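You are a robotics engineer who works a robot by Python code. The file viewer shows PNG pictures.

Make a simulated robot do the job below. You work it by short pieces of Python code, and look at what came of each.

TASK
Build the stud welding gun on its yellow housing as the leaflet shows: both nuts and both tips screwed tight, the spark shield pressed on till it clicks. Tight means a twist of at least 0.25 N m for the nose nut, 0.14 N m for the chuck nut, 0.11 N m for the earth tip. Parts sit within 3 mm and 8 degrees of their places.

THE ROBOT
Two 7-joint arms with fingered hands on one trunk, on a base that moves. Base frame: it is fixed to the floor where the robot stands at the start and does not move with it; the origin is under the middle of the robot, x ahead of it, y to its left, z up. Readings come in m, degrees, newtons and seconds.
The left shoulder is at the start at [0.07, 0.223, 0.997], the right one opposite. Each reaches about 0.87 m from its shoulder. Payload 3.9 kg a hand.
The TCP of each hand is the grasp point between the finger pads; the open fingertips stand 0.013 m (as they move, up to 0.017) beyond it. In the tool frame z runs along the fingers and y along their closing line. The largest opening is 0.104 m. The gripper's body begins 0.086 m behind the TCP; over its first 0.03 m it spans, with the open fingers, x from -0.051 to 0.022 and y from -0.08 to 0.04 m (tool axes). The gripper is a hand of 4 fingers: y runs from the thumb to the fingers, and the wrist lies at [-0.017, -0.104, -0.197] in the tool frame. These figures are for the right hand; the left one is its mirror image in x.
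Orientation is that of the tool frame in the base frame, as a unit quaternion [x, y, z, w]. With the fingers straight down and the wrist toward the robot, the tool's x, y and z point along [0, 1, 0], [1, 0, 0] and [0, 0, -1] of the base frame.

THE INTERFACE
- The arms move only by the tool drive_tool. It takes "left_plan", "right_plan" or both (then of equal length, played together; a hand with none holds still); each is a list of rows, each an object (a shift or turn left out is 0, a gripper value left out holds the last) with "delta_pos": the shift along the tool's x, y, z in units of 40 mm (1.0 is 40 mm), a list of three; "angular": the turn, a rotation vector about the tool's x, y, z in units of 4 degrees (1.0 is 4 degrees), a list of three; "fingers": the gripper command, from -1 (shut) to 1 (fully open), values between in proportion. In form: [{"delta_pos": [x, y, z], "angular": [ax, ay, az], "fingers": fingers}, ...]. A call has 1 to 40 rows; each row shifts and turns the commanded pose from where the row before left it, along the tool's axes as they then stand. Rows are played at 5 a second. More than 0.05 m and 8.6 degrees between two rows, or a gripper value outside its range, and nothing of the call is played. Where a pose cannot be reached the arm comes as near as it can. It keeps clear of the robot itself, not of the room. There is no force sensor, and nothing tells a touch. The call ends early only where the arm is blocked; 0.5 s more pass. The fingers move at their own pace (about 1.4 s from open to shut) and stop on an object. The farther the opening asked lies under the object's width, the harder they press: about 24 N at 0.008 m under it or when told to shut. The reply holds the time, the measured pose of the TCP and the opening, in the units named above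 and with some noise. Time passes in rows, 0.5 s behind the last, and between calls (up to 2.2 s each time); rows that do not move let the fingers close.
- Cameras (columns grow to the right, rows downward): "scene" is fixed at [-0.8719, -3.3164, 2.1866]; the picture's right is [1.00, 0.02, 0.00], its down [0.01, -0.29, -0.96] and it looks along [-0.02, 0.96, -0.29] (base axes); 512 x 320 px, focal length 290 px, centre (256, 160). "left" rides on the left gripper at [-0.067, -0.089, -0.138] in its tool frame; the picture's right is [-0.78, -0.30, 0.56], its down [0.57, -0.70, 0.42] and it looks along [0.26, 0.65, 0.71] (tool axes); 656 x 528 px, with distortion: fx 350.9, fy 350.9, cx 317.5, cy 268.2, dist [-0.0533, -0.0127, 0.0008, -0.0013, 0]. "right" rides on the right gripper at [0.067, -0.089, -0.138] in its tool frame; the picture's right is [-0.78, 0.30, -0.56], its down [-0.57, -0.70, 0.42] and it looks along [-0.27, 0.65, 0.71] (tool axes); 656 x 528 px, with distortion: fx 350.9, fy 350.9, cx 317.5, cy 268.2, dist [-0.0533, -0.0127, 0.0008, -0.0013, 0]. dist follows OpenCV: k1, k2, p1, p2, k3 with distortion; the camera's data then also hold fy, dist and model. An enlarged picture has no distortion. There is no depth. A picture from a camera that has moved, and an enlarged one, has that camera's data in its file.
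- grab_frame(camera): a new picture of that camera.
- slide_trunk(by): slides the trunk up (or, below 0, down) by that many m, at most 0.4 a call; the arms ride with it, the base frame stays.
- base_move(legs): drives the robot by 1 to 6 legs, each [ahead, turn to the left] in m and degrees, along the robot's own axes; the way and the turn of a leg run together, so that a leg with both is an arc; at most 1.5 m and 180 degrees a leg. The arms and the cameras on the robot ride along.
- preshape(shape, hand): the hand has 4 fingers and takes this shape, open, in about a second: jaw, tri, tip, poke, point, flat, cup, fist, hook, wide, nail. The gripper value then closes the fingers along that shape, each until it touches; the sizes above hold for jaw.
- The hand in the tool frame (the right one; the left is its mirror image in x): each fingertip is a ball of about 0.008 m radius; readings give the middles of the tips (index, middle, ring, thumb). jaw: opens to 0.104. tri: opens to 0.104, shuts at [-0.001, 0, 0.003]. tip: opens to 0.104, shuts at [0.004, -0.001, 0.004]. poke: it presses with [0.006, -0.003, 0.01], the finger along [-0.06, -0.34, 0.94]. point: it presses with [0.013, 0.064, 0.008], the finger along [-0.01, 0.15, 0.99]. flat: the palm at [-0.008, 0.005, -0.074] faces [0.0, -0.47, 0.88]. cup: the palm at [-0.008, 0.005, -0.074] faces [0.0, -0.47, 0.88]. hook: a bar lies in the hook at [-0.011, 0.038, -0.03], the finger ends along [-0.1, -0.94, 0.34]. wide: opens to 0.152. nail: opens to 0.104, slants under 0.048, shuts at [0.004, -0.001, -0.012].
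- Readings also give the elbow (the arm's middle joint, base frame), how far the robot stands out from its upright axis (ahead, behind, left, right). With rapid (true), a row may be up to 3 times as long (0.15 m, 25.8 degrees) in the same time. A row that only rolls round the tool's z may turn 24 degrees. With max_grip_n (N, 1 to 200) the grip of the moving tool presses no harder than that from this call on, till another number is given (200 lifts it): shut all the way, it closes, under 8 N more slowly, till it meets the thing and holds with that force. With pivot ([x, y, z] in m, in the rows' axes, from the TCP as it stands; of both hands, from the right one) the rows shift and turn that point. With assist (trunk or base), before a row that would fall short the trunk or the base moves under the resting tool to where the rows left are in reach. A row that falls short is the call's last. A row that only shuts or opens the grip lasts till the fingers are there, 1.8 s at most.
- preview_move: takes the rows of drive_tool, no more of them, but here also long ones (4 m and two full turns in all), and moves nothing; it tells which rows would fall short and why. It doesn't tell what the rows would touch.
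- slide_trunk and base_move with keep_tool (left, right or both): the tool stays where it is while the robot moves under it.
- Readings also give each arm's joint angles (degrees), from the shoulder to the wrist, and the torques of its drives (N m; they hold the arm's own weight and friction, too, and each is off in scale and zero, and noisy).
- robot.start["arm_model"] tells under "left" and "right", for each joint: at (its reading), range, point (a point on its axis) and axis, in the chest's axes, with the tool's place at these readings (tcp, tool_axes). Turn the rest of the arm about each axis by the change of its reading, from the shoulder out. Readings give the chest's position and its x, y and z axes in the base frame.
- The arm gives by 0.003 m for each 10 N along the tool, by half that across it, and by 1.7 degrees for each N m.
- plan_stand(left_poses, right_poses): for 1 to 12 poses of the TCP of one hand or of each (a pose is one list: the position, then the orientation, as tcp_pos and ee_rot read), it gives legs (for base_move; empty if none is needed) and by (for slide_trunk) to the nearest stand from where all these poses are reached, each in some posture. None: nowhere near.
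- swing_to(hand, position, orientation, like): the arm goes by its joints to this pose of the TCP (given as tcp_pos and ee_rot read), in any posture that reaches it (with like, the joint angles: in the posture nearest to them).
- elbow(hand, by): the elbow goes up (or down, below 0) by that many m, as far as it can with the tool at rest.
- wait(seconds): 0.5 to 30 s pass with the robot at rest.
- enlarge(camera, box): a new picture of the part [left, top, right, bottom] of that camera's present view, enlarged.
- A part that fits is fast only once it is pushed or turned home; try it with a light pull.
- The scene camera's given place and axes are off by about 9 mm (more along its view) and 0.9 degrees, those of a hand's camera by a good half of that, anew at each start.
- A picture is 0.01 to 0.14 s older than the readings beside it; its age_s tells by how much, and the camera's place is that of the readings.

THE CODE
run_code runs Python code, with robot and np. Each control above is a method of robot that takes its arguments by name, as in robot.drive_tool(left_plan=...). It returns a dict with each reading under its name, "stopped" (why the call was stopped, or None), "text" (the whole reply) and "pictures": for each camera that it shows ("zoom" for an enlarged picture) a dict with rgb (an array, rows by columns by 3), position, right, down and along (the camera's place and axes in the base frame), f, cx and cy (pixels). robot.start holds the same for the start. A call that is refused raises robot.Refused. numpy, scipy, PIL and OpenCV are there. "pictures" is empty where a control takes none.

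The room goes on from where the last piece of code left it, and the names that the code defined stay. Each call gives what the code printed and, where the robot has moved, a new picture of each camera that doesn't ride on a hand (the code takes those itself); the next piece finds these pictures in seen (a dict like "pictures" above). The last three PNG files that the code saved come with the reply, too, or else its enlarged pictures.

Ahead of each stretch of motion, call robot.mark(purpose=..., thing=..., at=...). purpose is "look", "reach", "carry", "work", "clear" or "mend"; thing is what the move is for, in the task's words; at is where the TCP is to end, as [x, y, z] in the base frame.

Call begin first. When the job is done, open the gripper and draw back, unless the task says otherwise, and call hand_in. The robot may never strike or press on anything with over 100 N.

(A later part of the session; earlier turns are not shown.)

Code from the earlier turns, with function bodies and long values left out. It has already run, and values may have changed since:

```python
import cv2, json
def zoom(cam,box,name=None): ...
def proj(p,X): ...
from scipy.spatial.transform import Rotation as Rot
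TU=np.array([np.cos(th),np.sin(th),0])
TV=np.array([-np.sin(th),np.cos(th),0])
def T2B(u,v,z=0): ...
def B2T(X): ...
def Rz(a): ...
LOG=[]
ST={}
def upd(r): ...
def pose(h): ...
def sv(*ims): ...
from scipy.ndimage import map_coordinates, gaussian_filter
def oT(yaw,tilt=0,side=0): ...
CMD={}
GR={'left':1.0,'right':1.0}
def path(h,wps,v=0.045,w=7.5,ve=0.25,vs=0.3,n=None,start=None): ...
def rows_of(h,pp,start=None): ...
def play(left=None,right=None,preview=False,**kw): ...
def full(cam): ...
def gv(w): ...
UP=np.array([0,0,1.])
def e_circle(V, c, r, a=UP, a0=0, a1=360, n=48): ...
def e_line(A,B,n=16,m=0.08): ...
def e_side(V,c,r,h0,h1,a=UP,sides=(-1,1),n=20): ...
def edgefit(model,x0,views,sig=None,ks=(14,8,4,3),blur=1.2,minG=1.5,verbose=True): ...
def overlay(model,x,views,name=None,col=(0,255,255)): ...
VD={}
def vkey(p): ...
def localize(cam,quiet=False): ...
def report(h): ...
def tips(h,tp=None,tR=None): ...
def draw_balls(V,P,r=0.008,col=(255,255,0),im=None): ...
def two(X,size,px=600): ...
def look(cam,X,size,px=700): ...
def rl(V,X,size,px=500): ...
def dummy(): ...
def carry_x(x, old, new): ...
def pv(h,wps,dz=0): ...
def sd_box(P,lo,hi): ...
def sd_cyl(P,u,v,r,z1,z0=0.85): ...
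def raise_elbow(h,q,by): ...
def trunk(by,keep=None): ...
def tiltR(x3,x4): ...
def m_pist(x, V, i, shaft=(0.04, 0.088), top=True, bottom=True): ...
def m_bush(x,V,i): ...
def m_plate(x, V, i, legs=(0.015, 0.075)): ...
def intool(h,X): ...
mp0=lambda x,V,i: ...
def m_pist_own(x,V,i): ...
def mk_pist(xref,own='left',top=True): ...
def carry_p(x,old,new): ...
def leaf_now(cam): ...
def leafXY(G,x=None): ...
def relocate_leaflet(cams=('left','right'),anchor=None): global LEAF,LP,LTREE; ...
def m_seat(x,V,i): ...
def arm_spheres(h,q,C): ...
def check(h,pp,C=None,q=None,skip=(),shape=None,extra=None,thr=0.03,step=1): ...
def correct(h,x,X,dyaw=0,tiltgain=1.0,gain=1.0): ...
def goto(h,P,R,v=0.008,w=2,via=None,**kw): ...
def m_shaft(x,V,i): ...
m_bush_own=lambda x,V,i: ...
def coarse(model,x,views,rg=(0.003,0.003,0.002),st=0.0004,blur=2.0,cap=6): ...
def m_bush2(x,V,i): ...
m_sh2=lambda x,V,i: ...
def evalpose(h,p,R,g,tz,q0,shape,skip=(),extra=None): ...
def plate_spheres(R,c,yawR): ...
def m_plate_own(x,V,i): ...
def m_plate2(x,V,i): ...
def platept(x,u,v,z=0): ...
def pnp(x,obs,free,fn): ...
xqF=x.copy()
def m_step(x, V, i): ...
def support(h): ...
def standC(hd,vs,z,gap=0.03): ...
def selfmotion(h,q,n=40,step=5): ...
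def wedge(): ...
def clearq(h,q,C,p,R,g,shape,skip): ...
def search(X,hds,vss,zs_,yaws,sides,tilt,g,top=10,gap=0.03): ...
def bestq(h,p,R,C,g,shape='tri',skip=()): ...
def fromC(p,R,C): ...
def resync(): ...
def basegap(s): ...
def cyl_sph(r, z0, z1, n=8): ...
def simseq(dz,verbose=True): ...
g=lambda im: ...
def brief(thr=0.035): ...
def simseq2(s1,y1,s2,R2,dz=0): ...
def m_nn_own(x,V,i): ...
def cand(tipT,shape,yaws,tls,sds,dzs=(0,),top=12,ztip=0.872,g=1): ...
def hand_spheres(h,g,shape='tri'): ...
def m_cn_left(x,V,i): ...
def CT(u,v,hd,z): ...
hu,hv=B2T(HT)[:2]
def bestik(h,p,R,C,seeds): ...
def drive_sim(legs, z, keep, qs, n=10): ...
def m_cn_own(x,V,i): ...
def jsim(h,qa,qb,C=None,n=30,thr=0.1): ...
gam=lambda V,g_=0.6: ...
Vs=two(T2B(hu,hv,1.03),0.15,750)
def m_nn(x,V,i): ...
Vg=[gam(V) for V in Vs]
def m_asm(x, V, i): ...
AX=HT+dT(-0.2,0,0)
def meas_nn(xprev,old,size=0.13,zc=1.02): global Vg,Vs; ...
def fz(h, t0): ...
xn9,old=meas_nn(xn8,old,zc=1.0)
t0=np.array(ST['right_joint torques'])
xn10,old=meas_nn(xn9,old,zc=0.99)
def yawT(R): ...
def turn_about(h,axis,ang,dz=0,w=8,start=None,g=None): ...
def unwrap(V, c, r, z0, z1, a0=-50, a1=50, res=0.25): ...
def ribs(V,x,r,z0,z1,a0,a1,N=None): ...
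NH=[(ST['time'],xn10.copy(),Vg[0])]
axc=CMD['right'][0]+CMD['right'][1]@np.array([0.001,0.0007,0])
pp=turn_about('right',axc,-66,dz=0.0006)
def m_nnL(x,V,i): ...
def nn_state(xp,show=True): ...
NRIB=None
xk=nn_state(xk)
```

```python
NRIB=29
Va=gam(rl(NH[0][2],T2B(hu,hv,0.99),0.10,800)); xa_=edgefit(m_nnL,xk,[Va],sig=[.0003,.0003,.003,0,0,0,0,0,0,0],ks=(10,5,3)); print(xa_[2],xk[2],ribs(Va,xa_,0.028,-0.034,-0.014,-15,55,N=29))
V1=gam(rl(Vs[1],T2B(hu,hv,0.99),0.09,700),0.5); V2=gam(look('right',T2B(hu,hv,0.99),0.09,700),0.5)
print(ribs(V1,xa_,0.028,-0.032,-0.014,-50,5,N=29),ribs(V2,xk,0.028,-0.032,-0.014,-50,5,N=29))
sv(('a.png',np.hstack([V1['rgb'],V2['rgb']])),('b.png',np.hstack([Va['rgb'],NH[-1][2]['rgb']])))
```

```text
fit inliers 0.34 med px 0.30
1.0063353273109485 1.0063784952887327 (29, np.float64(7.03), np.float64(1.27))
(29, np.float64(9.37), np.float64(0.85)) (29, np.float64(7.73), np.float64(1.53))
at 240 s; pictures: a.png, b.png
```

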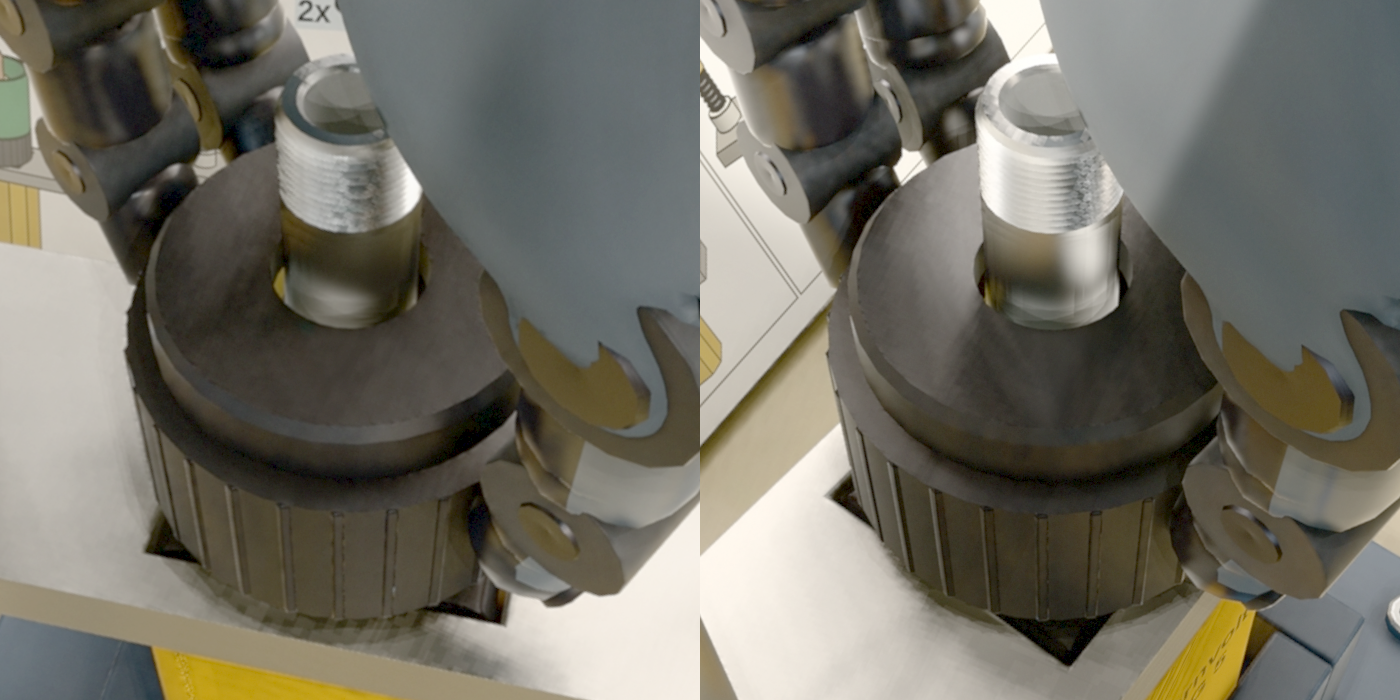

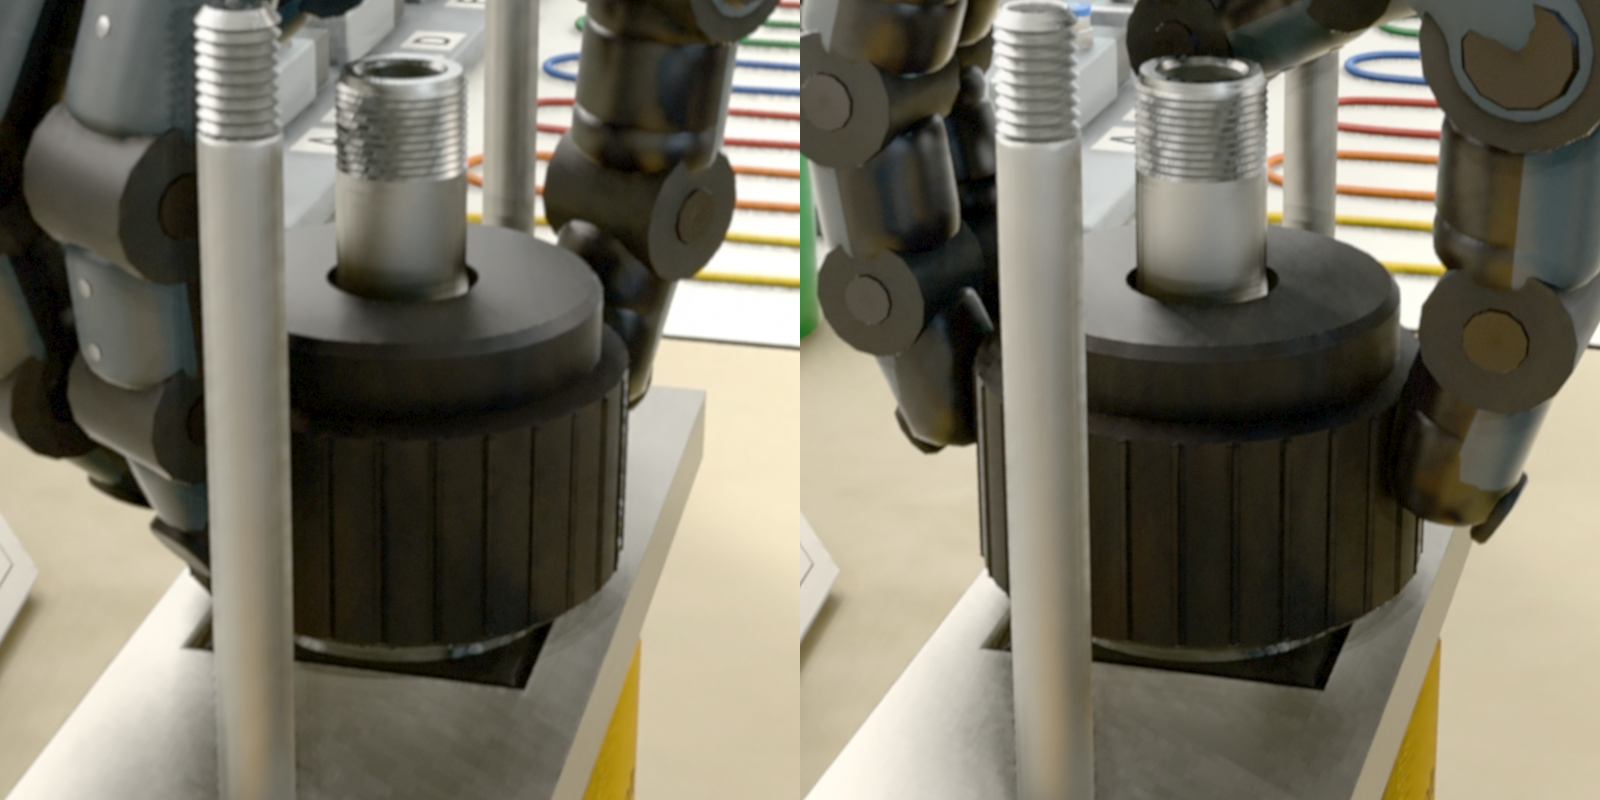

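```python
def roll_rows(angs): return [{'angular':[0,0,-a/4]} for a in angs]   # a>0: counter-clockwise seen from above (tool z is down)
def prof(ang,w):
    n=int(np.ceil(abs(ang)/w))+1; s=np.r_[0.55,np.ones(n-2),0.45]; return s/s.sum()*ang
def stroke_rows(back,fwd,gopen,dz_up=0.0,dz_dn=0.0,wb=20,wf=13):
    rows=[{'fingers':gopen}]
    if dz_up: rows.append({'delta_pos':[0,0,-dz_up/0.04]})
    rows+=roll_rows(prof(back,wb))+[{'angular':[0,0,0]},{'fingers':-1}]
    if dz_dn: rows.append({'delta_pos':[0,0,dz_dn/0.04]})
    return rows+roll_rows(prof(-fwd,wf))+[{'angular':[0,0,0]}]
def play_rows(h,rows,**kw):
    p,R=CMD[h]; p=p.copy(); g=GR[h]
    for w in rows:
        p=p+R@np.array(w.get('delta_pos',[0,0,0]))*0.04; R=R@Rot.from_rotvec(np.radians(np.array(w.get('angular',[0,0,0]),float)*4)).as_matrix(); g=w.get('fingers',g)
    r=upd(robot.drive_tool(**{h+'_plan':[{k:(list(map(float,v)) if k!='fingers' else float(v)) for k,v in w.items()} for w in rows]},**kw)); CMD[h]=[p,R]; GR[h]=g
    pm,Rm=pose(h); print(h,'t',ST['time'],'err mm',((pm-p)*1000).round(1),'deg',np.degrees(Rot.from_matrix(Rm@R.T).as_rotvec()).round(2),'open',ST[h+'_opening'],'q',ST[h+'_joint angles'],'tq',ST[h+'_joint torques'][4:]); return r
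OFFn=np.array([0.0009,0.0024,0])
Pc=AX+OFFn+[0,0,0.9915]
for yaw in(52,-20): check('right',[(Pc-OFFn,oT(yaw),gv(0.06))],skip=('thread','bush2','shaft'),thr=0.02)
pp=[(CMD['right'][0],CMD['right'][1],gv(0.06))]; GRs=GR['right']; GR['right']=gv(0.06)
pp+=path('right',[(Pc,oT(51))],w=8.5,vs=0.8,ve=0.6); GR['right']=GRs
rows=rows_of('right',pp)+[{'angular':[0,0,0]},{'fingers':-1},{'delta_pos':[0,0,0.0012/0.04]}]+roll_rows(prof(-71,13))+[{'angular':[0,0,0]}]
rows+=stroke_rows(71,71,gv(0.06)); print(len(rows))
play_rows('right',rows,max_grip_n=14)
```

```text
right 1 rows; ik True jmargin 27 q [ 32.  42. -72. 117.  24. -51.  32.] elb [-0.07 -0.8   1.22] {'legL': (10, 0, 'hand2'), 'plate': (13, 0, 'hand0')}
right 1 rows; ik True jmargin 19 q [ 16.  13. -65. 103. -18. -96.  86.] elb [-0.13 -0.67  1.14] {'legR': (10, 0, 'hand10'), 'plate': (13, 0, 'hand4')}
37
right t 251.3 err mm [-1.2 -3.1  0. ] deg [-0.12  0.2   0.18] open 0.0466 q [16.1, 12.9, -65.9, 103.1, -17.4, -95.6, 86.0] tq [-1.48, 0.68, 0.12]
at 251 s; pictures: scene
```

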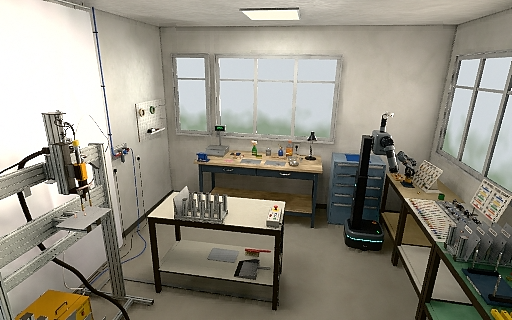

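```python
def edge_z(V,c,r,zc,a0,a1,half=0.004,sign=0):
    # height of a horizontal edge on the cylinder of radius r
    e=V['position']-c; b=np.arctan2(e@TV,e@TU); A=b+np.radians(np.linspace(a0,a1,60)); Z=zc+np.linspace(-half,half,161)
    P=(c*[1,1,0])[None,None]+r*(np.cos(A)[None,:,None]*TU+np.sin(A)[None,:,None]*TV)+Z[:,None,None]*UP
    m=proj(V,P.reshape(-1,3)).reshape(len(Z),len(A),2).astype(np.float32); s=cv2.remap(V['rgb'],m[...,0],m[...,1],cv2.INTER_LINEAR).astype(float).mean((1,2)); g_=np.gradient(gaussian_filter(s,2)); g_=np.abs(g_) if sign==0 else g_*sign
    return round(Z[g_.argmax()]*1000,2)
xk=nn_state(xk)
for t,x,V in NH:
    V=V if V['rgb'].shape[0]==800 else Va; print(t,'bottom',edge_z(V,AX,0.0277,x[2]-0.0365,10,55,half=0.002,sign=-1),'hole far',edge_z(V,AX,0.0095,x[2],60,100,half=0.002,sign=0))
```

```text
t 251.3 top z 1005.67 [ 0.0002 -0.    ] ribs (29, np.float64(7.67), np.float64(1.06)) yaw -19.8
238.2 bottom 970.05 hole far 1006.5
240.5 bottom 969.93 hole far 1008.25
251.3 bottom 969.29 hole far 1007.54
at 251 s; pictures: a.png
```

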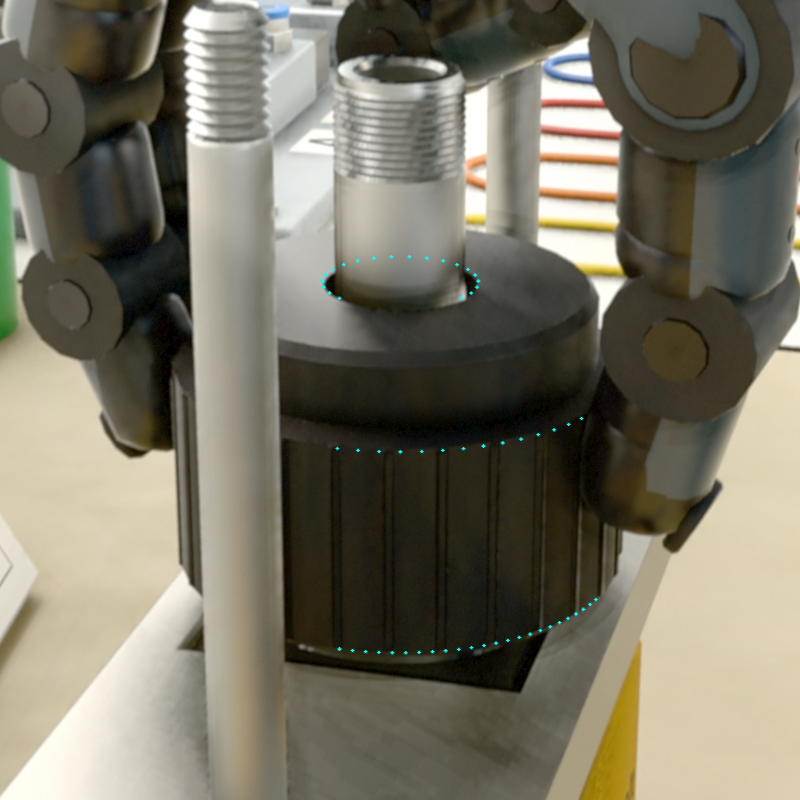

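```python
V=gam(look('left',T2B(hu,hv-0.02,1.035),0.16,900),0.7); localize('right'); tp,tR=report('right'); ft=tips('right'); print([B2T(f).round(4) for f in ft])
S=hand_spheres('right',gv(0.05),'tri'); im=V['rgb'].copy()
for s in S[8:11]: im=draw_balls(V,[tp+tR@s[:3]],s[3],im=im)
z=zoom('scene',[388,160,428,185])
sv(('a.png',im),('b.png',cv2.resize(z['rgb'],None,fx=2,fy=2,interpolation=cv2.INTER_CUBIC)),('c.png',full('right')['rgb']))
```

```text
loc r251.3 175 rms 0.51 [0.95 1.32 1.12] [-0.006  0.122  0.094]
right true-cmd mm [-1.3 -2.2  0.2] deg [-0.19  0.19  0.37]
[array([ 0.174 , -0.3966,  0.9867]), array([ 0.1652, -0.4162,  0.9863]), array([ 0.1258, -0.4224,  1.0549]), array([ 0.109 , -0.3854,  0.9875])]
at 251 s; pictures: a.png, b.png, c.png
```

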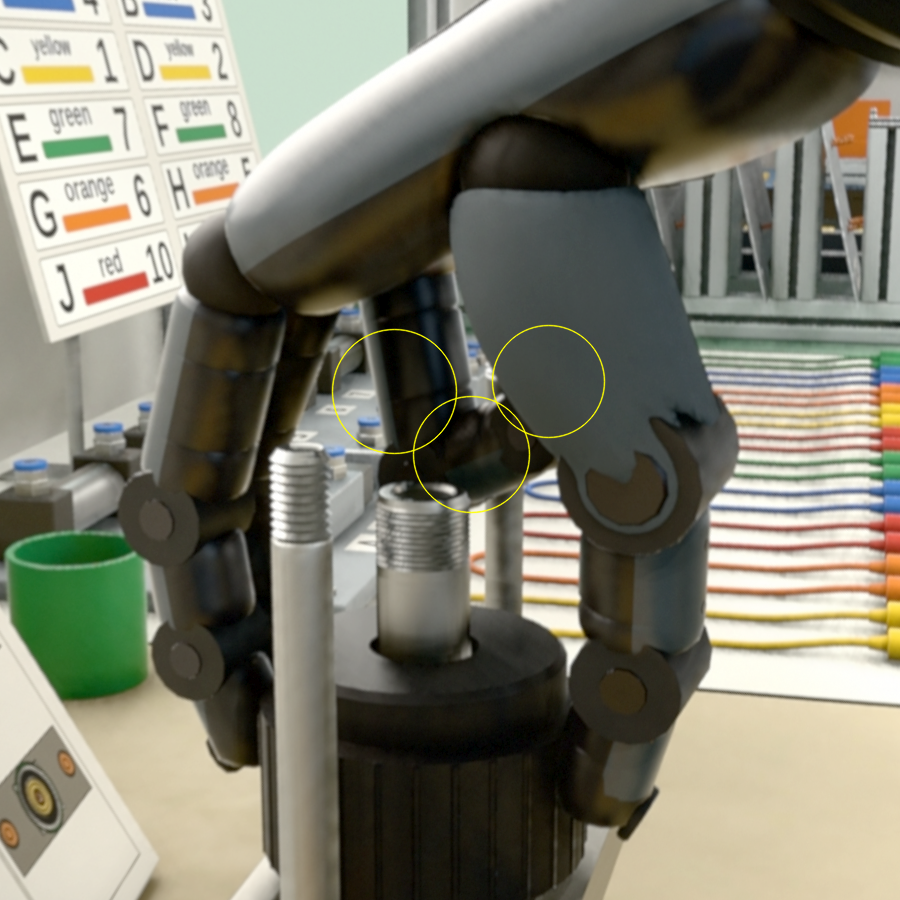

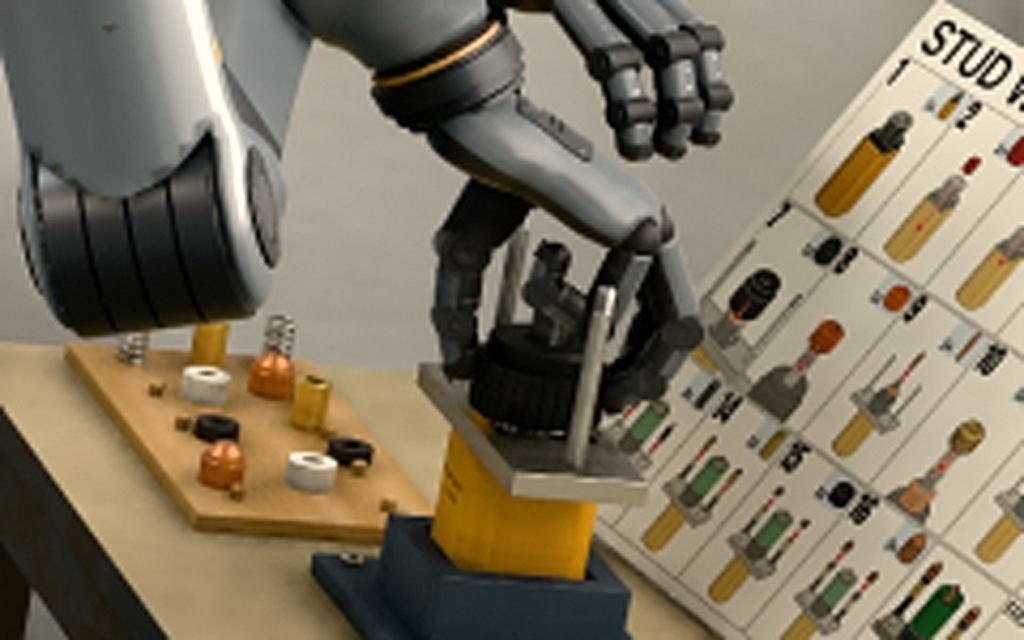

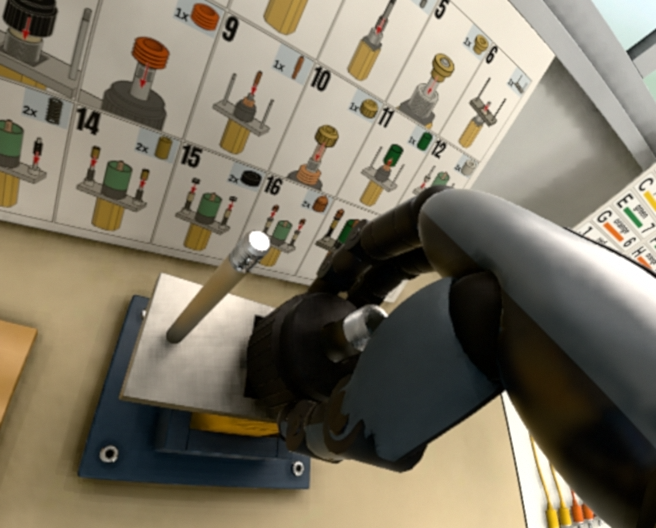

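```python
EPS={'angular':[0,0,0.002]}
def stroke2(back,fwd,gopen,dz=0.0,wb=20,wf=14):
    a=dict(EPS); a['fingers']=gopen; b={'angular':[0,0,-0.002]}
    rb=roll_rows(prof(back,wb)); c=dict(EPS); c['fingers']=-1
    d={'angular':[0,0,-0.002],'delta_pos':[0,0,dz/0.04]}
    return [a,b]+rb+[c,d]+[{'angular':[0,0,0]}]+roll_rows(prof(-fwd,wf))
rows=stroke2(71,66,gv(0.06),0.0003)+stroke2(66,66,gv(0.06),0.0003); print(len(rows))
play_rows('right',rows,max_grip_n=14); print(yawT(CMD['right'][1]))
```

```text
32
right t 261.8 err mm [-0.5 -2.6 -0.2] deg [-0.   -0.   -0.08] open 0.046 q [16.2, 14.9, -66.2, 104.6, -16.4, -92.6, 83.1] tq [-1.48, 0.34, 0.07]
-15.000087167761622
at 262 s; pictures: scene
```

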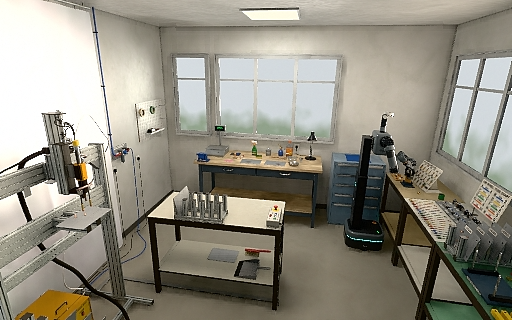

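```python
xk=nn_state(xk); V=NH[-1][2]; print('bottom',edge_z(V,AX,0.0277,xk[2]-0.0365,10,55,half=0.002,sign=-1),ST['right_fingertips'])
```

```text
t 261.8 top z 1006.37 [-0.0003  0.0022] ribs (29, np.float64(5.59), np.float64(1.28)) yaw -15.1
bottom 968.69 [[0.0097, 0.0301, 0.0042], [-0.0104, 0.0293, 0.0039], [-0.0301, -0.0044, -0.0635], [0.0, -0.0356, 0.0028]]
at 262 s; pictures: a.png
```

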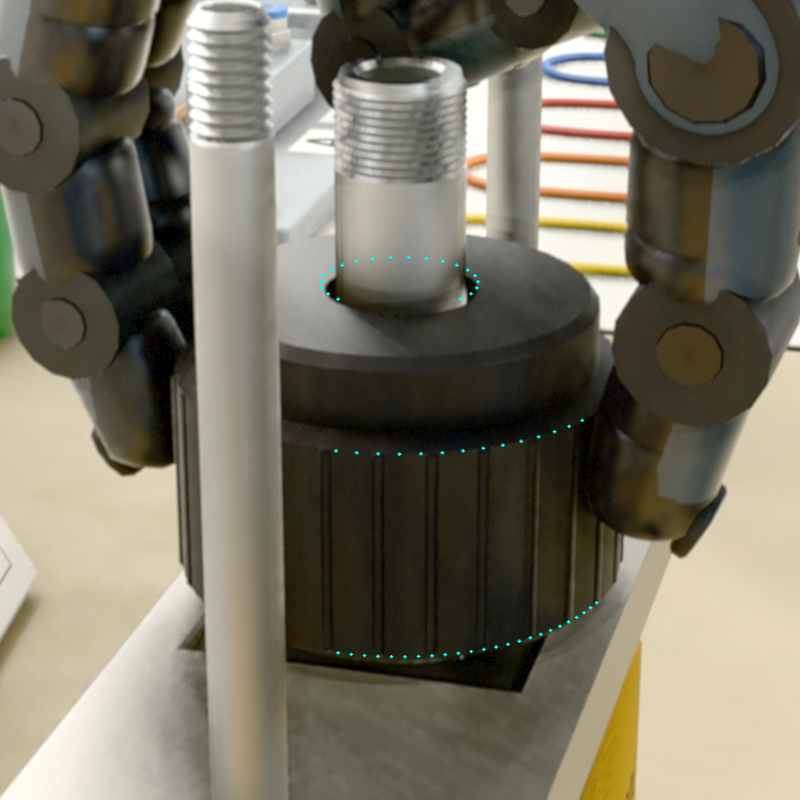

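```python
def nn_bottom(zg):
    localize('left',quiet=True); V=gam(look('left',T2B(hu,hv,0.99),0.10,800)); x=xk.copy(); x[:2]=AX[:2]; x[2]=zg/1000+0.0365
    z=edge_z(V,AX,0.0277,zg/1000,10,55,half=0.0012,sign=-1); x[2]=z/1000+0.0365; NH.append((ST['time'],x,V)); print('bottom',z,'ribs',ribs(V,x,0.028,-0.034,-0.014,-15,55,N=29)); return z,V
zb=968.69
for i in range(4):
    play_rows('right',stroke2(66,66,gv(0.06),0.0003)+stroke2(66,66,gv(0.06),0.0003),max_grip_n=14)
    z,V=nn_bottom(zb-0.5); d=zb-z; zb=z
    if d<0.35: break
sv(('a.png',V['rgb']))
```

```text
right t 272.7 err mm [-0.5 -2.2  0.7] deg [ 0.03 -0.25  0.08] open 0.0468 q [15.6, 14.5, -65.7, 104.4, -17.1, -92.2, 82.3] tq [-1.24, 0.33, 0.02]
bottom 968.2 ribs (29, np.float64(5.88), np.float64(1.21))
right t 282.7 err mm [ 0.  -2.9 -0.1] deg [-0.1  -0.06 -0.08] open 0.0462 q [15.5, 14.4, -65.7, 104.4, -17.2, -92.4, 82.4] tq [-1.34, 0.07, 0.01]
bottom 967.79 ribs (29, np.float64(4.94), np.float64(1.41))
right t 293.1 err mm [ 0.3 -3.2  0.1] deg [-0.1  -0.06  0.01] open 0.0458 q [15.3, 14.3, -65.5, 104.1, -17.5, -91.9, 82.0] tq [-1.31, 0.64, 0.13]
bottom 967.23 ribs (29, np.float64(4.4), np.float64(1.13))
right t 303.3 err mm [-0.3 -2.5  0.6] deg [ 0.38 -0.16  0.08] open 0.0469 q [14.3, 13.8, -64.8, 104.1, -18.1, -91.4, 81.3] tq [-1.64, 0.61, 0.12]
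bottom 966.73 ribs (29, np.float64(3.93), np.float64(0.98))
at 303 s; pictures: scene, a.png
```

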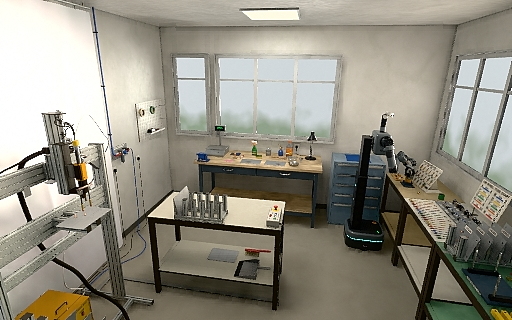

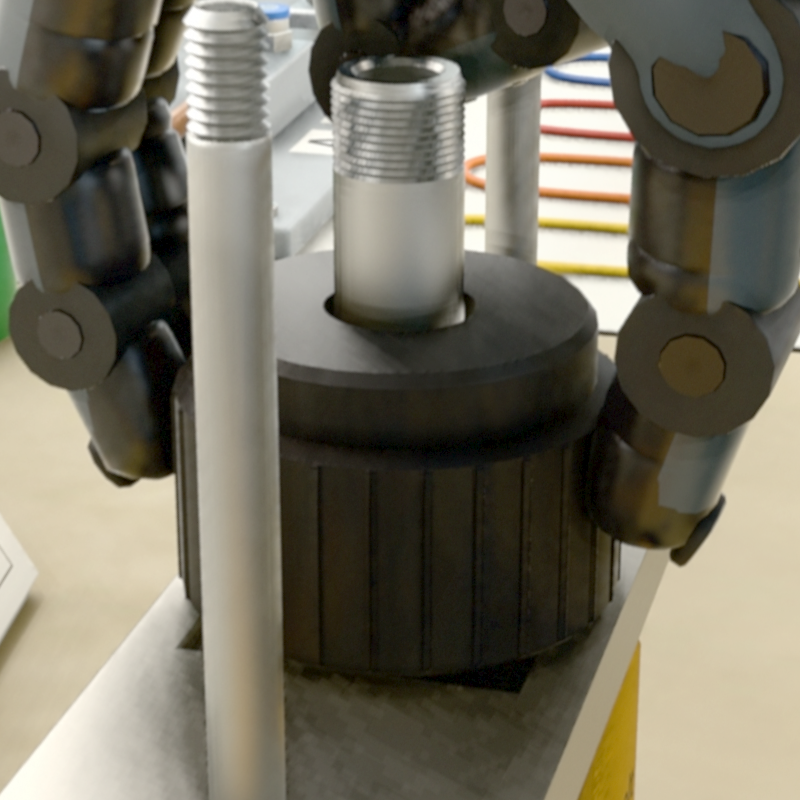

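```python
def nn_top(V,zg): return edge_z(V,AX,0.023,zg/1000,135,150,half=0.0015,sign=1)
for t,x,V in NH[1:]: print(t,nn_top(V,x[2]*1000-(0.7 if abs(t-261.8)<0.1 else 0)),end=' | ')
zt=nn_top(NH[-1][2],NH[-1][1][2]*1000)
for i in range(4):
    play_rows('right',stroke2(66,66,gv(0.06),0.00027)+stroke2(66,66,gv(0.06),0.00027),max_grip_n=14)
    z,V=nn_bottom(zb-0.5); zb=z; z=nn_top(V,zt-0.4); d=zt-z; zt=z; print('top',z)
    if d<0.35 or abs(ST['right_joint torques'][6])>0.3: break
sv(('a.png',V['rgb']))
```

```text
240.5 1007.35 | 251.3 1006.66 | 261.8 1006.06 | 272.7 1005.54 | 282.7 1005.02 | 293.1 1004.44 | 303.3 1003.92 | right t 313.7 err mm [-0.4 -1.5  0. ] deg [ 0.16 -0.03 -0.24] open 0.0462 q [14.1, 13.5, -64.7, 103.9, -18.3, -91.7, 81.4] tq [-2.18, 0.08, 0.04]
bottom 966.18 ribs (29, np.float64(3.32), np.float64(0.7))
top 1003.33
right t 323.8 err mm [-0.1 -1.9  0.3] deg [-0.28  0.23  0.08] open 0.0457 q [13.9, 13.2, -64.6, 103.5, -18.6, -91.5, 80.6] tq [-1.48, -0.23, 0.04]
bottom 965.76 ribs (29, np.float64(3.24), np.float64(0.67))
top 1002.87
right t 333.9 err mm [ -3.  -11.7  -1.3] deg [-0.25 -0.03  0.43] open 0.0388 q [13.5, 14.2, -64.4, 104.2, -18.8, -90.9, 80.1] tq [-0.44, 3.05, 0.67]
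bottom 964.52 ribs (29, np.float64(6.75), np.float64(1.26))
top 1001.85
at 334 s; pictures: scene, a.png
```

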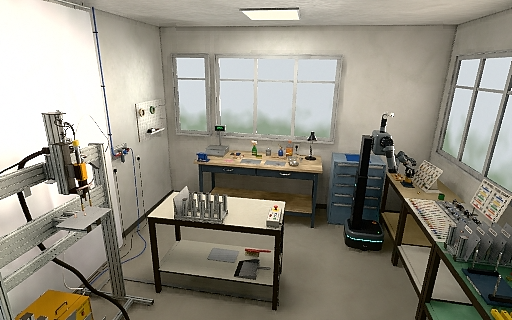

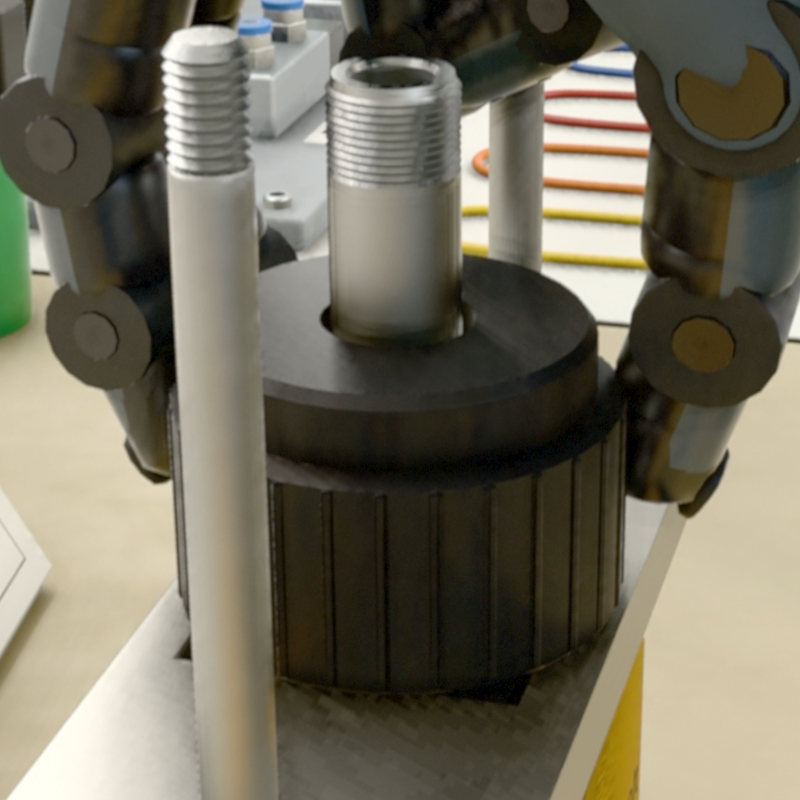

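```python
for L in LOG[-3:]: print({k:L[k] for k in('time','robot x, y, heading','chest position','left_tcp_pos','right_tcp_pos','right_joint torques','right_fingertips','right_opening')})
print(VD.get(vkey(full('left'))))
Vs=two(T2B(hu,hv,0.98),0.24,750)
def m_legs(x,V,i):
    return e_side(V,x[:3]*0+platept(xqF,0,0.062),0.0039,0.0,0.088,n=10)+e_side(V,platept(xqF,0,-0.062),0.0039,0,0.088,n=10)+[e_line(platept(xqF,-0.0285,0.076),platept(xqF,0.0285,0.076),10),e_line(platept(xqF,-0.0285,0.076),platept(xqF,-0.0285,-0.076),20),e_circle(V,AX+[0,0,1.032],0.007,UP,0,360,12)]
sv(('a.png',overlay(m_legs,xk,Vs)),('b.png',full('left')['rgb']))
```

```text
{'time': 313.7, 'robot x, y, heading': [0.5291, 0.0348, -10.7], 'chest position': [0.528, 0.0383, 1.4104], 'left_tcp_pos': [1.0469, 0.1464, 1.0413], 'right_tcp_pos': [0.9566, -0.0121, 0.9868], 'right_joint torques': [10.52, -4.37, 5.9, 10.67, -2.18, 0.08, 0.04], 'right_fingertips': [[0.0104, 0.0311, 0.0042], [-0.0112, 0.0301, 0.0033], [-0.0292, -0.0053, -0.0643], [-0.0013, -0.0333, 0.0029]], 'right_opening': 0.0462}
{'time': 323.8, 'robot x, y, heading': [0.5291, 0.0348, -10.7], 'chest position': [0.5287, 0.038, 1.4114], 'left_tcp_pos': [1.0467, 0.1457, 1.0427], 'right_tcp_pos': [0.9569, -0.0125, 0.9865], 'right_joint torques': [9.06, -4.11, 5.12, 9.07, -1.48, -0.23, 0.04], 'right_fingertips': [[0.0104, 0.0311, 0.0042], [-0.0112, 0.0301, 0.0033], [-0.0292, -0.0053, -0.0643], [-0.0013, -0.0333, 0.0029]], 'right_opening': 0.0457}
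{'time': 333.9, 'robot x, y, heading': [0.529, 0.0348, -10.8], 'chest position': [0.5262, 0.0333, 1.41], 'left_tcp_pos': [1.045, 0.1427, 1.0435], 'right_tcp_pos': [0.954, -0.0223, 0.9844], 'right_joint torques': [10.3, -11.01, 2.24, 12.24, -0.44, 3.05, 0.67], 'right_fingertips': [[0.0091, 0.0299, 0.0034], [-0.0108, 0.0218, 0.0033], [-0.0299, -0.0035, -0.065], [-0.0097, -0.0292, 0.0023]], 'right_opening': 0.0388}
None
loc l333.9 155 rms 0.52 [ 1.08 -0.71  0.11] [ 0.085 -0.049  0.052]
loc r333.9 162 rms 0.51 [ 1.21 -1.41  0.55] [0.053 0.086 0.036]
at 334 s; pictures: a.png, b.png
```

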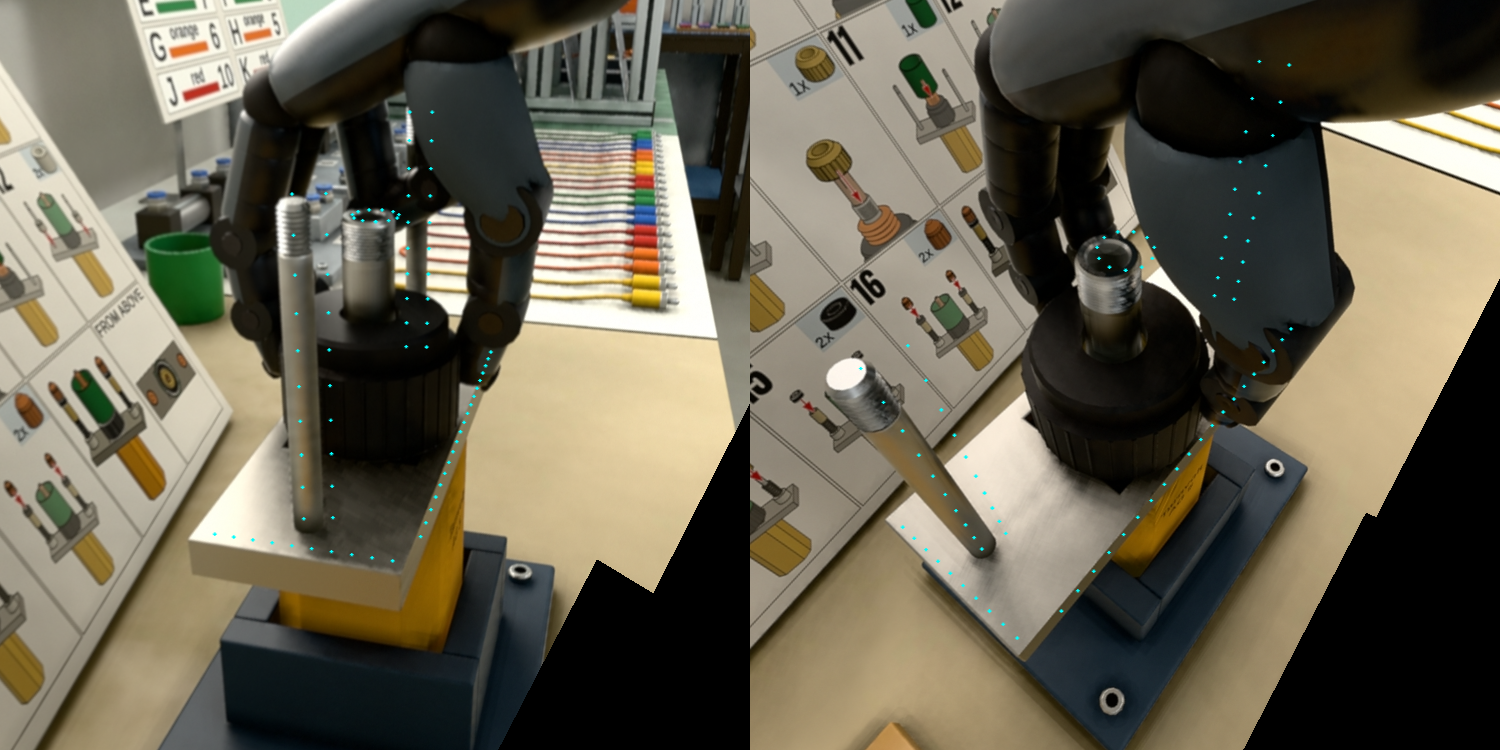

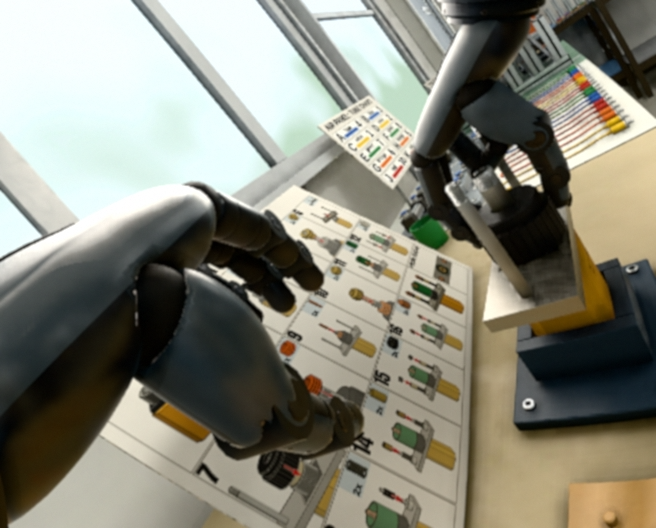

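```python
play_rows('right',[{'fingers':gv(0.064)},{'angular':[0,0,0]}]); print(ST['chest position'])
```

```text
right t 335.7 err mm [-1.2 -1.6 -0.6] deg [ 0.19 -0.29  0.17] open 0.0636 q [13.7, 13.5, -64.6, 103.7, -18.9, -90.9, 80.8] tq [-1.38, -0.1, -0.06]
[0.5287, 0.0382, 1.4122]
at 336 s; pictures: scene
```

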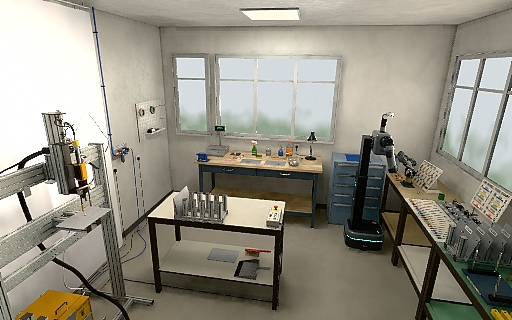

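```python
Vs=two(T2B(hu,hv,0.98),0.24,750); report('right'); report('left')
sv(('a.png',overlay(m_legs,xk,Vs)))
z,V=nn_bottom(965.3); print(nn_top(V,1002.4)); sv(('b.png',V['rgb']))
```

```text
loc l335.7 159 rms 0.48 [ 0.65 -0.5   0.49] [ 0.022 -0.096  0.06 ]
loc r335.7 174 rms 0.52 [0.64 0.55 0.56] [0.035 0.118 0.043]
right true-cmd mm [-0.2 -1.6 -0.2] deg [ 0.08 -0.16  0.28]
left true-cmd mm [ 1.7 -2.3  1.3] deg [-0.04  0.08  0.03]
bottom 966.39 ribs (29, np.float64(6.6), np.float64(1.17))
1003.26
at 336 s; pictures: a.png, b.png
```

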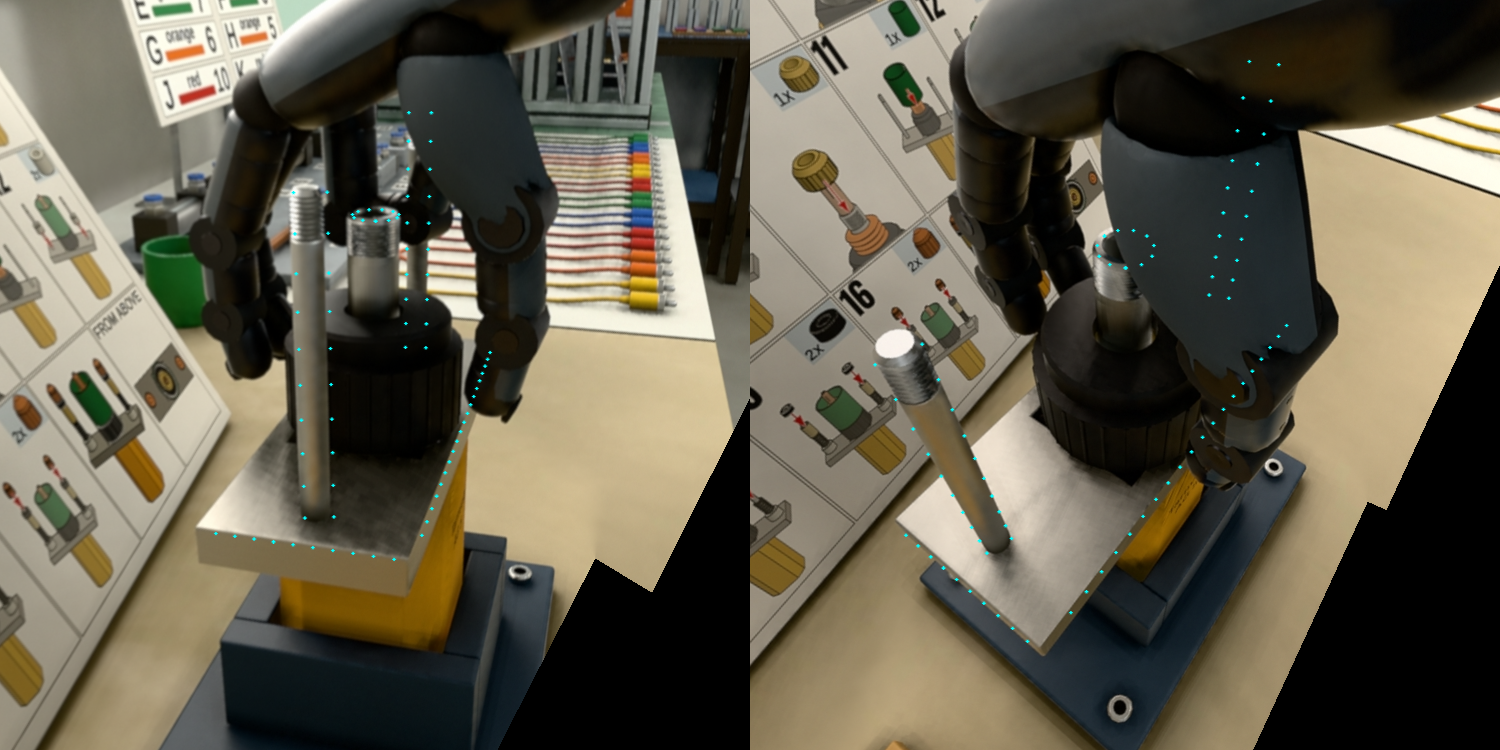

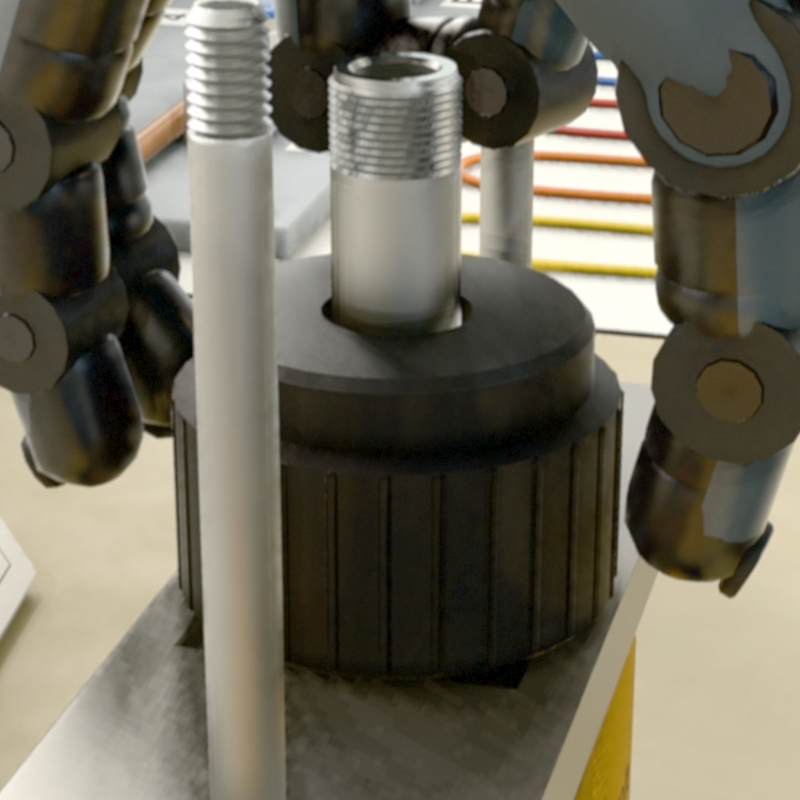

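```python
def m_gun(x,V,i,nut=True):
    # x: plate top centre(3), tilt(2), yaw, shaft top height, nut top height, nut offset u,v
    R=tiltR(x[3],x[4])@Rz(x[5]-9); c=x[:3]; a=R[:,2]; P=lambda u,v,z=0:c+R@[u,v,z]; L,W,t=xqF[6]/2,xqF[7]/2,xqF[12]; n=P(x[8],x[9])
    E=e_side(V,P(0,xqF[10]),0.0039,0.008,0.07,a,n=14)+[e_line(P(-W,L),P(W,L),14),e_line(P(-W,L),P(-W,0.02),12),e_line(P(W,L),P(W,0.03),10),e_line(P(-W,L,-t),P(W,L,-t),10)] if V['cam']=='left' else e_side(V,P(0,xqF[10]),0.0039,0.008,0.07,a,n=14)+[e_line(P(-W,L),P(W,L),14),e_line(P(-W,L),P(-W,0.02),12),e_line(P(W,L),P(W,0.03),10)]
    if V['cam']=='left':
        E+=e_side(V,n,0.0079,0.042,0.053,a,n=10)+[e_circle(V,n+a*x[6],0.0048,a,0,360,14),e_circle(V,n+a*x[7],0.023,a,125,155,8)]+e_side(V,n,0.028,0.006,0.022,a,n=8)
    else: E+=e_side(V,n,0.0079,0.042,0.053,a,sides=(-1,),n=10)+e_side(V,n,0.028,0.004,0.022,a,sides=(-1,),n=8)
    return E
print(B2T(xqF[:3]),np.degrees(xqF[3:5]),xqF[5:])
Vs=[gam(V,0.8) for V in two(T2B(hu,hv+0.02,0.995),0.16,900)]
xg=np.r_[xqF[:6],0.067,0.038,0,0]; xg=edgefit(m_gun,xg,Vs,sig=[.002,.002,.002,.03,.03,3,.002,.002,.001,.001],ks=(14,8,5,3)); print(B2T(xg[:3]),np.degrees(xg[3:5]),xg[5],xg[6:]*1000)
sv(('a.png',overlay(m_gun,xg,Vs)))
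```

```text
[ 0.14167299 -0.39610202  0.96474062] [0.14207972 0.17328833] [-0.73215353  0.15165711  0.05677348  0.04980568  0.04296015  0.06196092
  0.00393247  0.01180813]
fit inliers 0.56 med px 0.39
[ 0.14128709 -0.39670156  0.96487439] [ 0.16433961 -0.12409833] -2.2598546178663628 [67.47999805 37.2037951   1.08009955  0.76000212]
at 336 s; pictures: a.png
```

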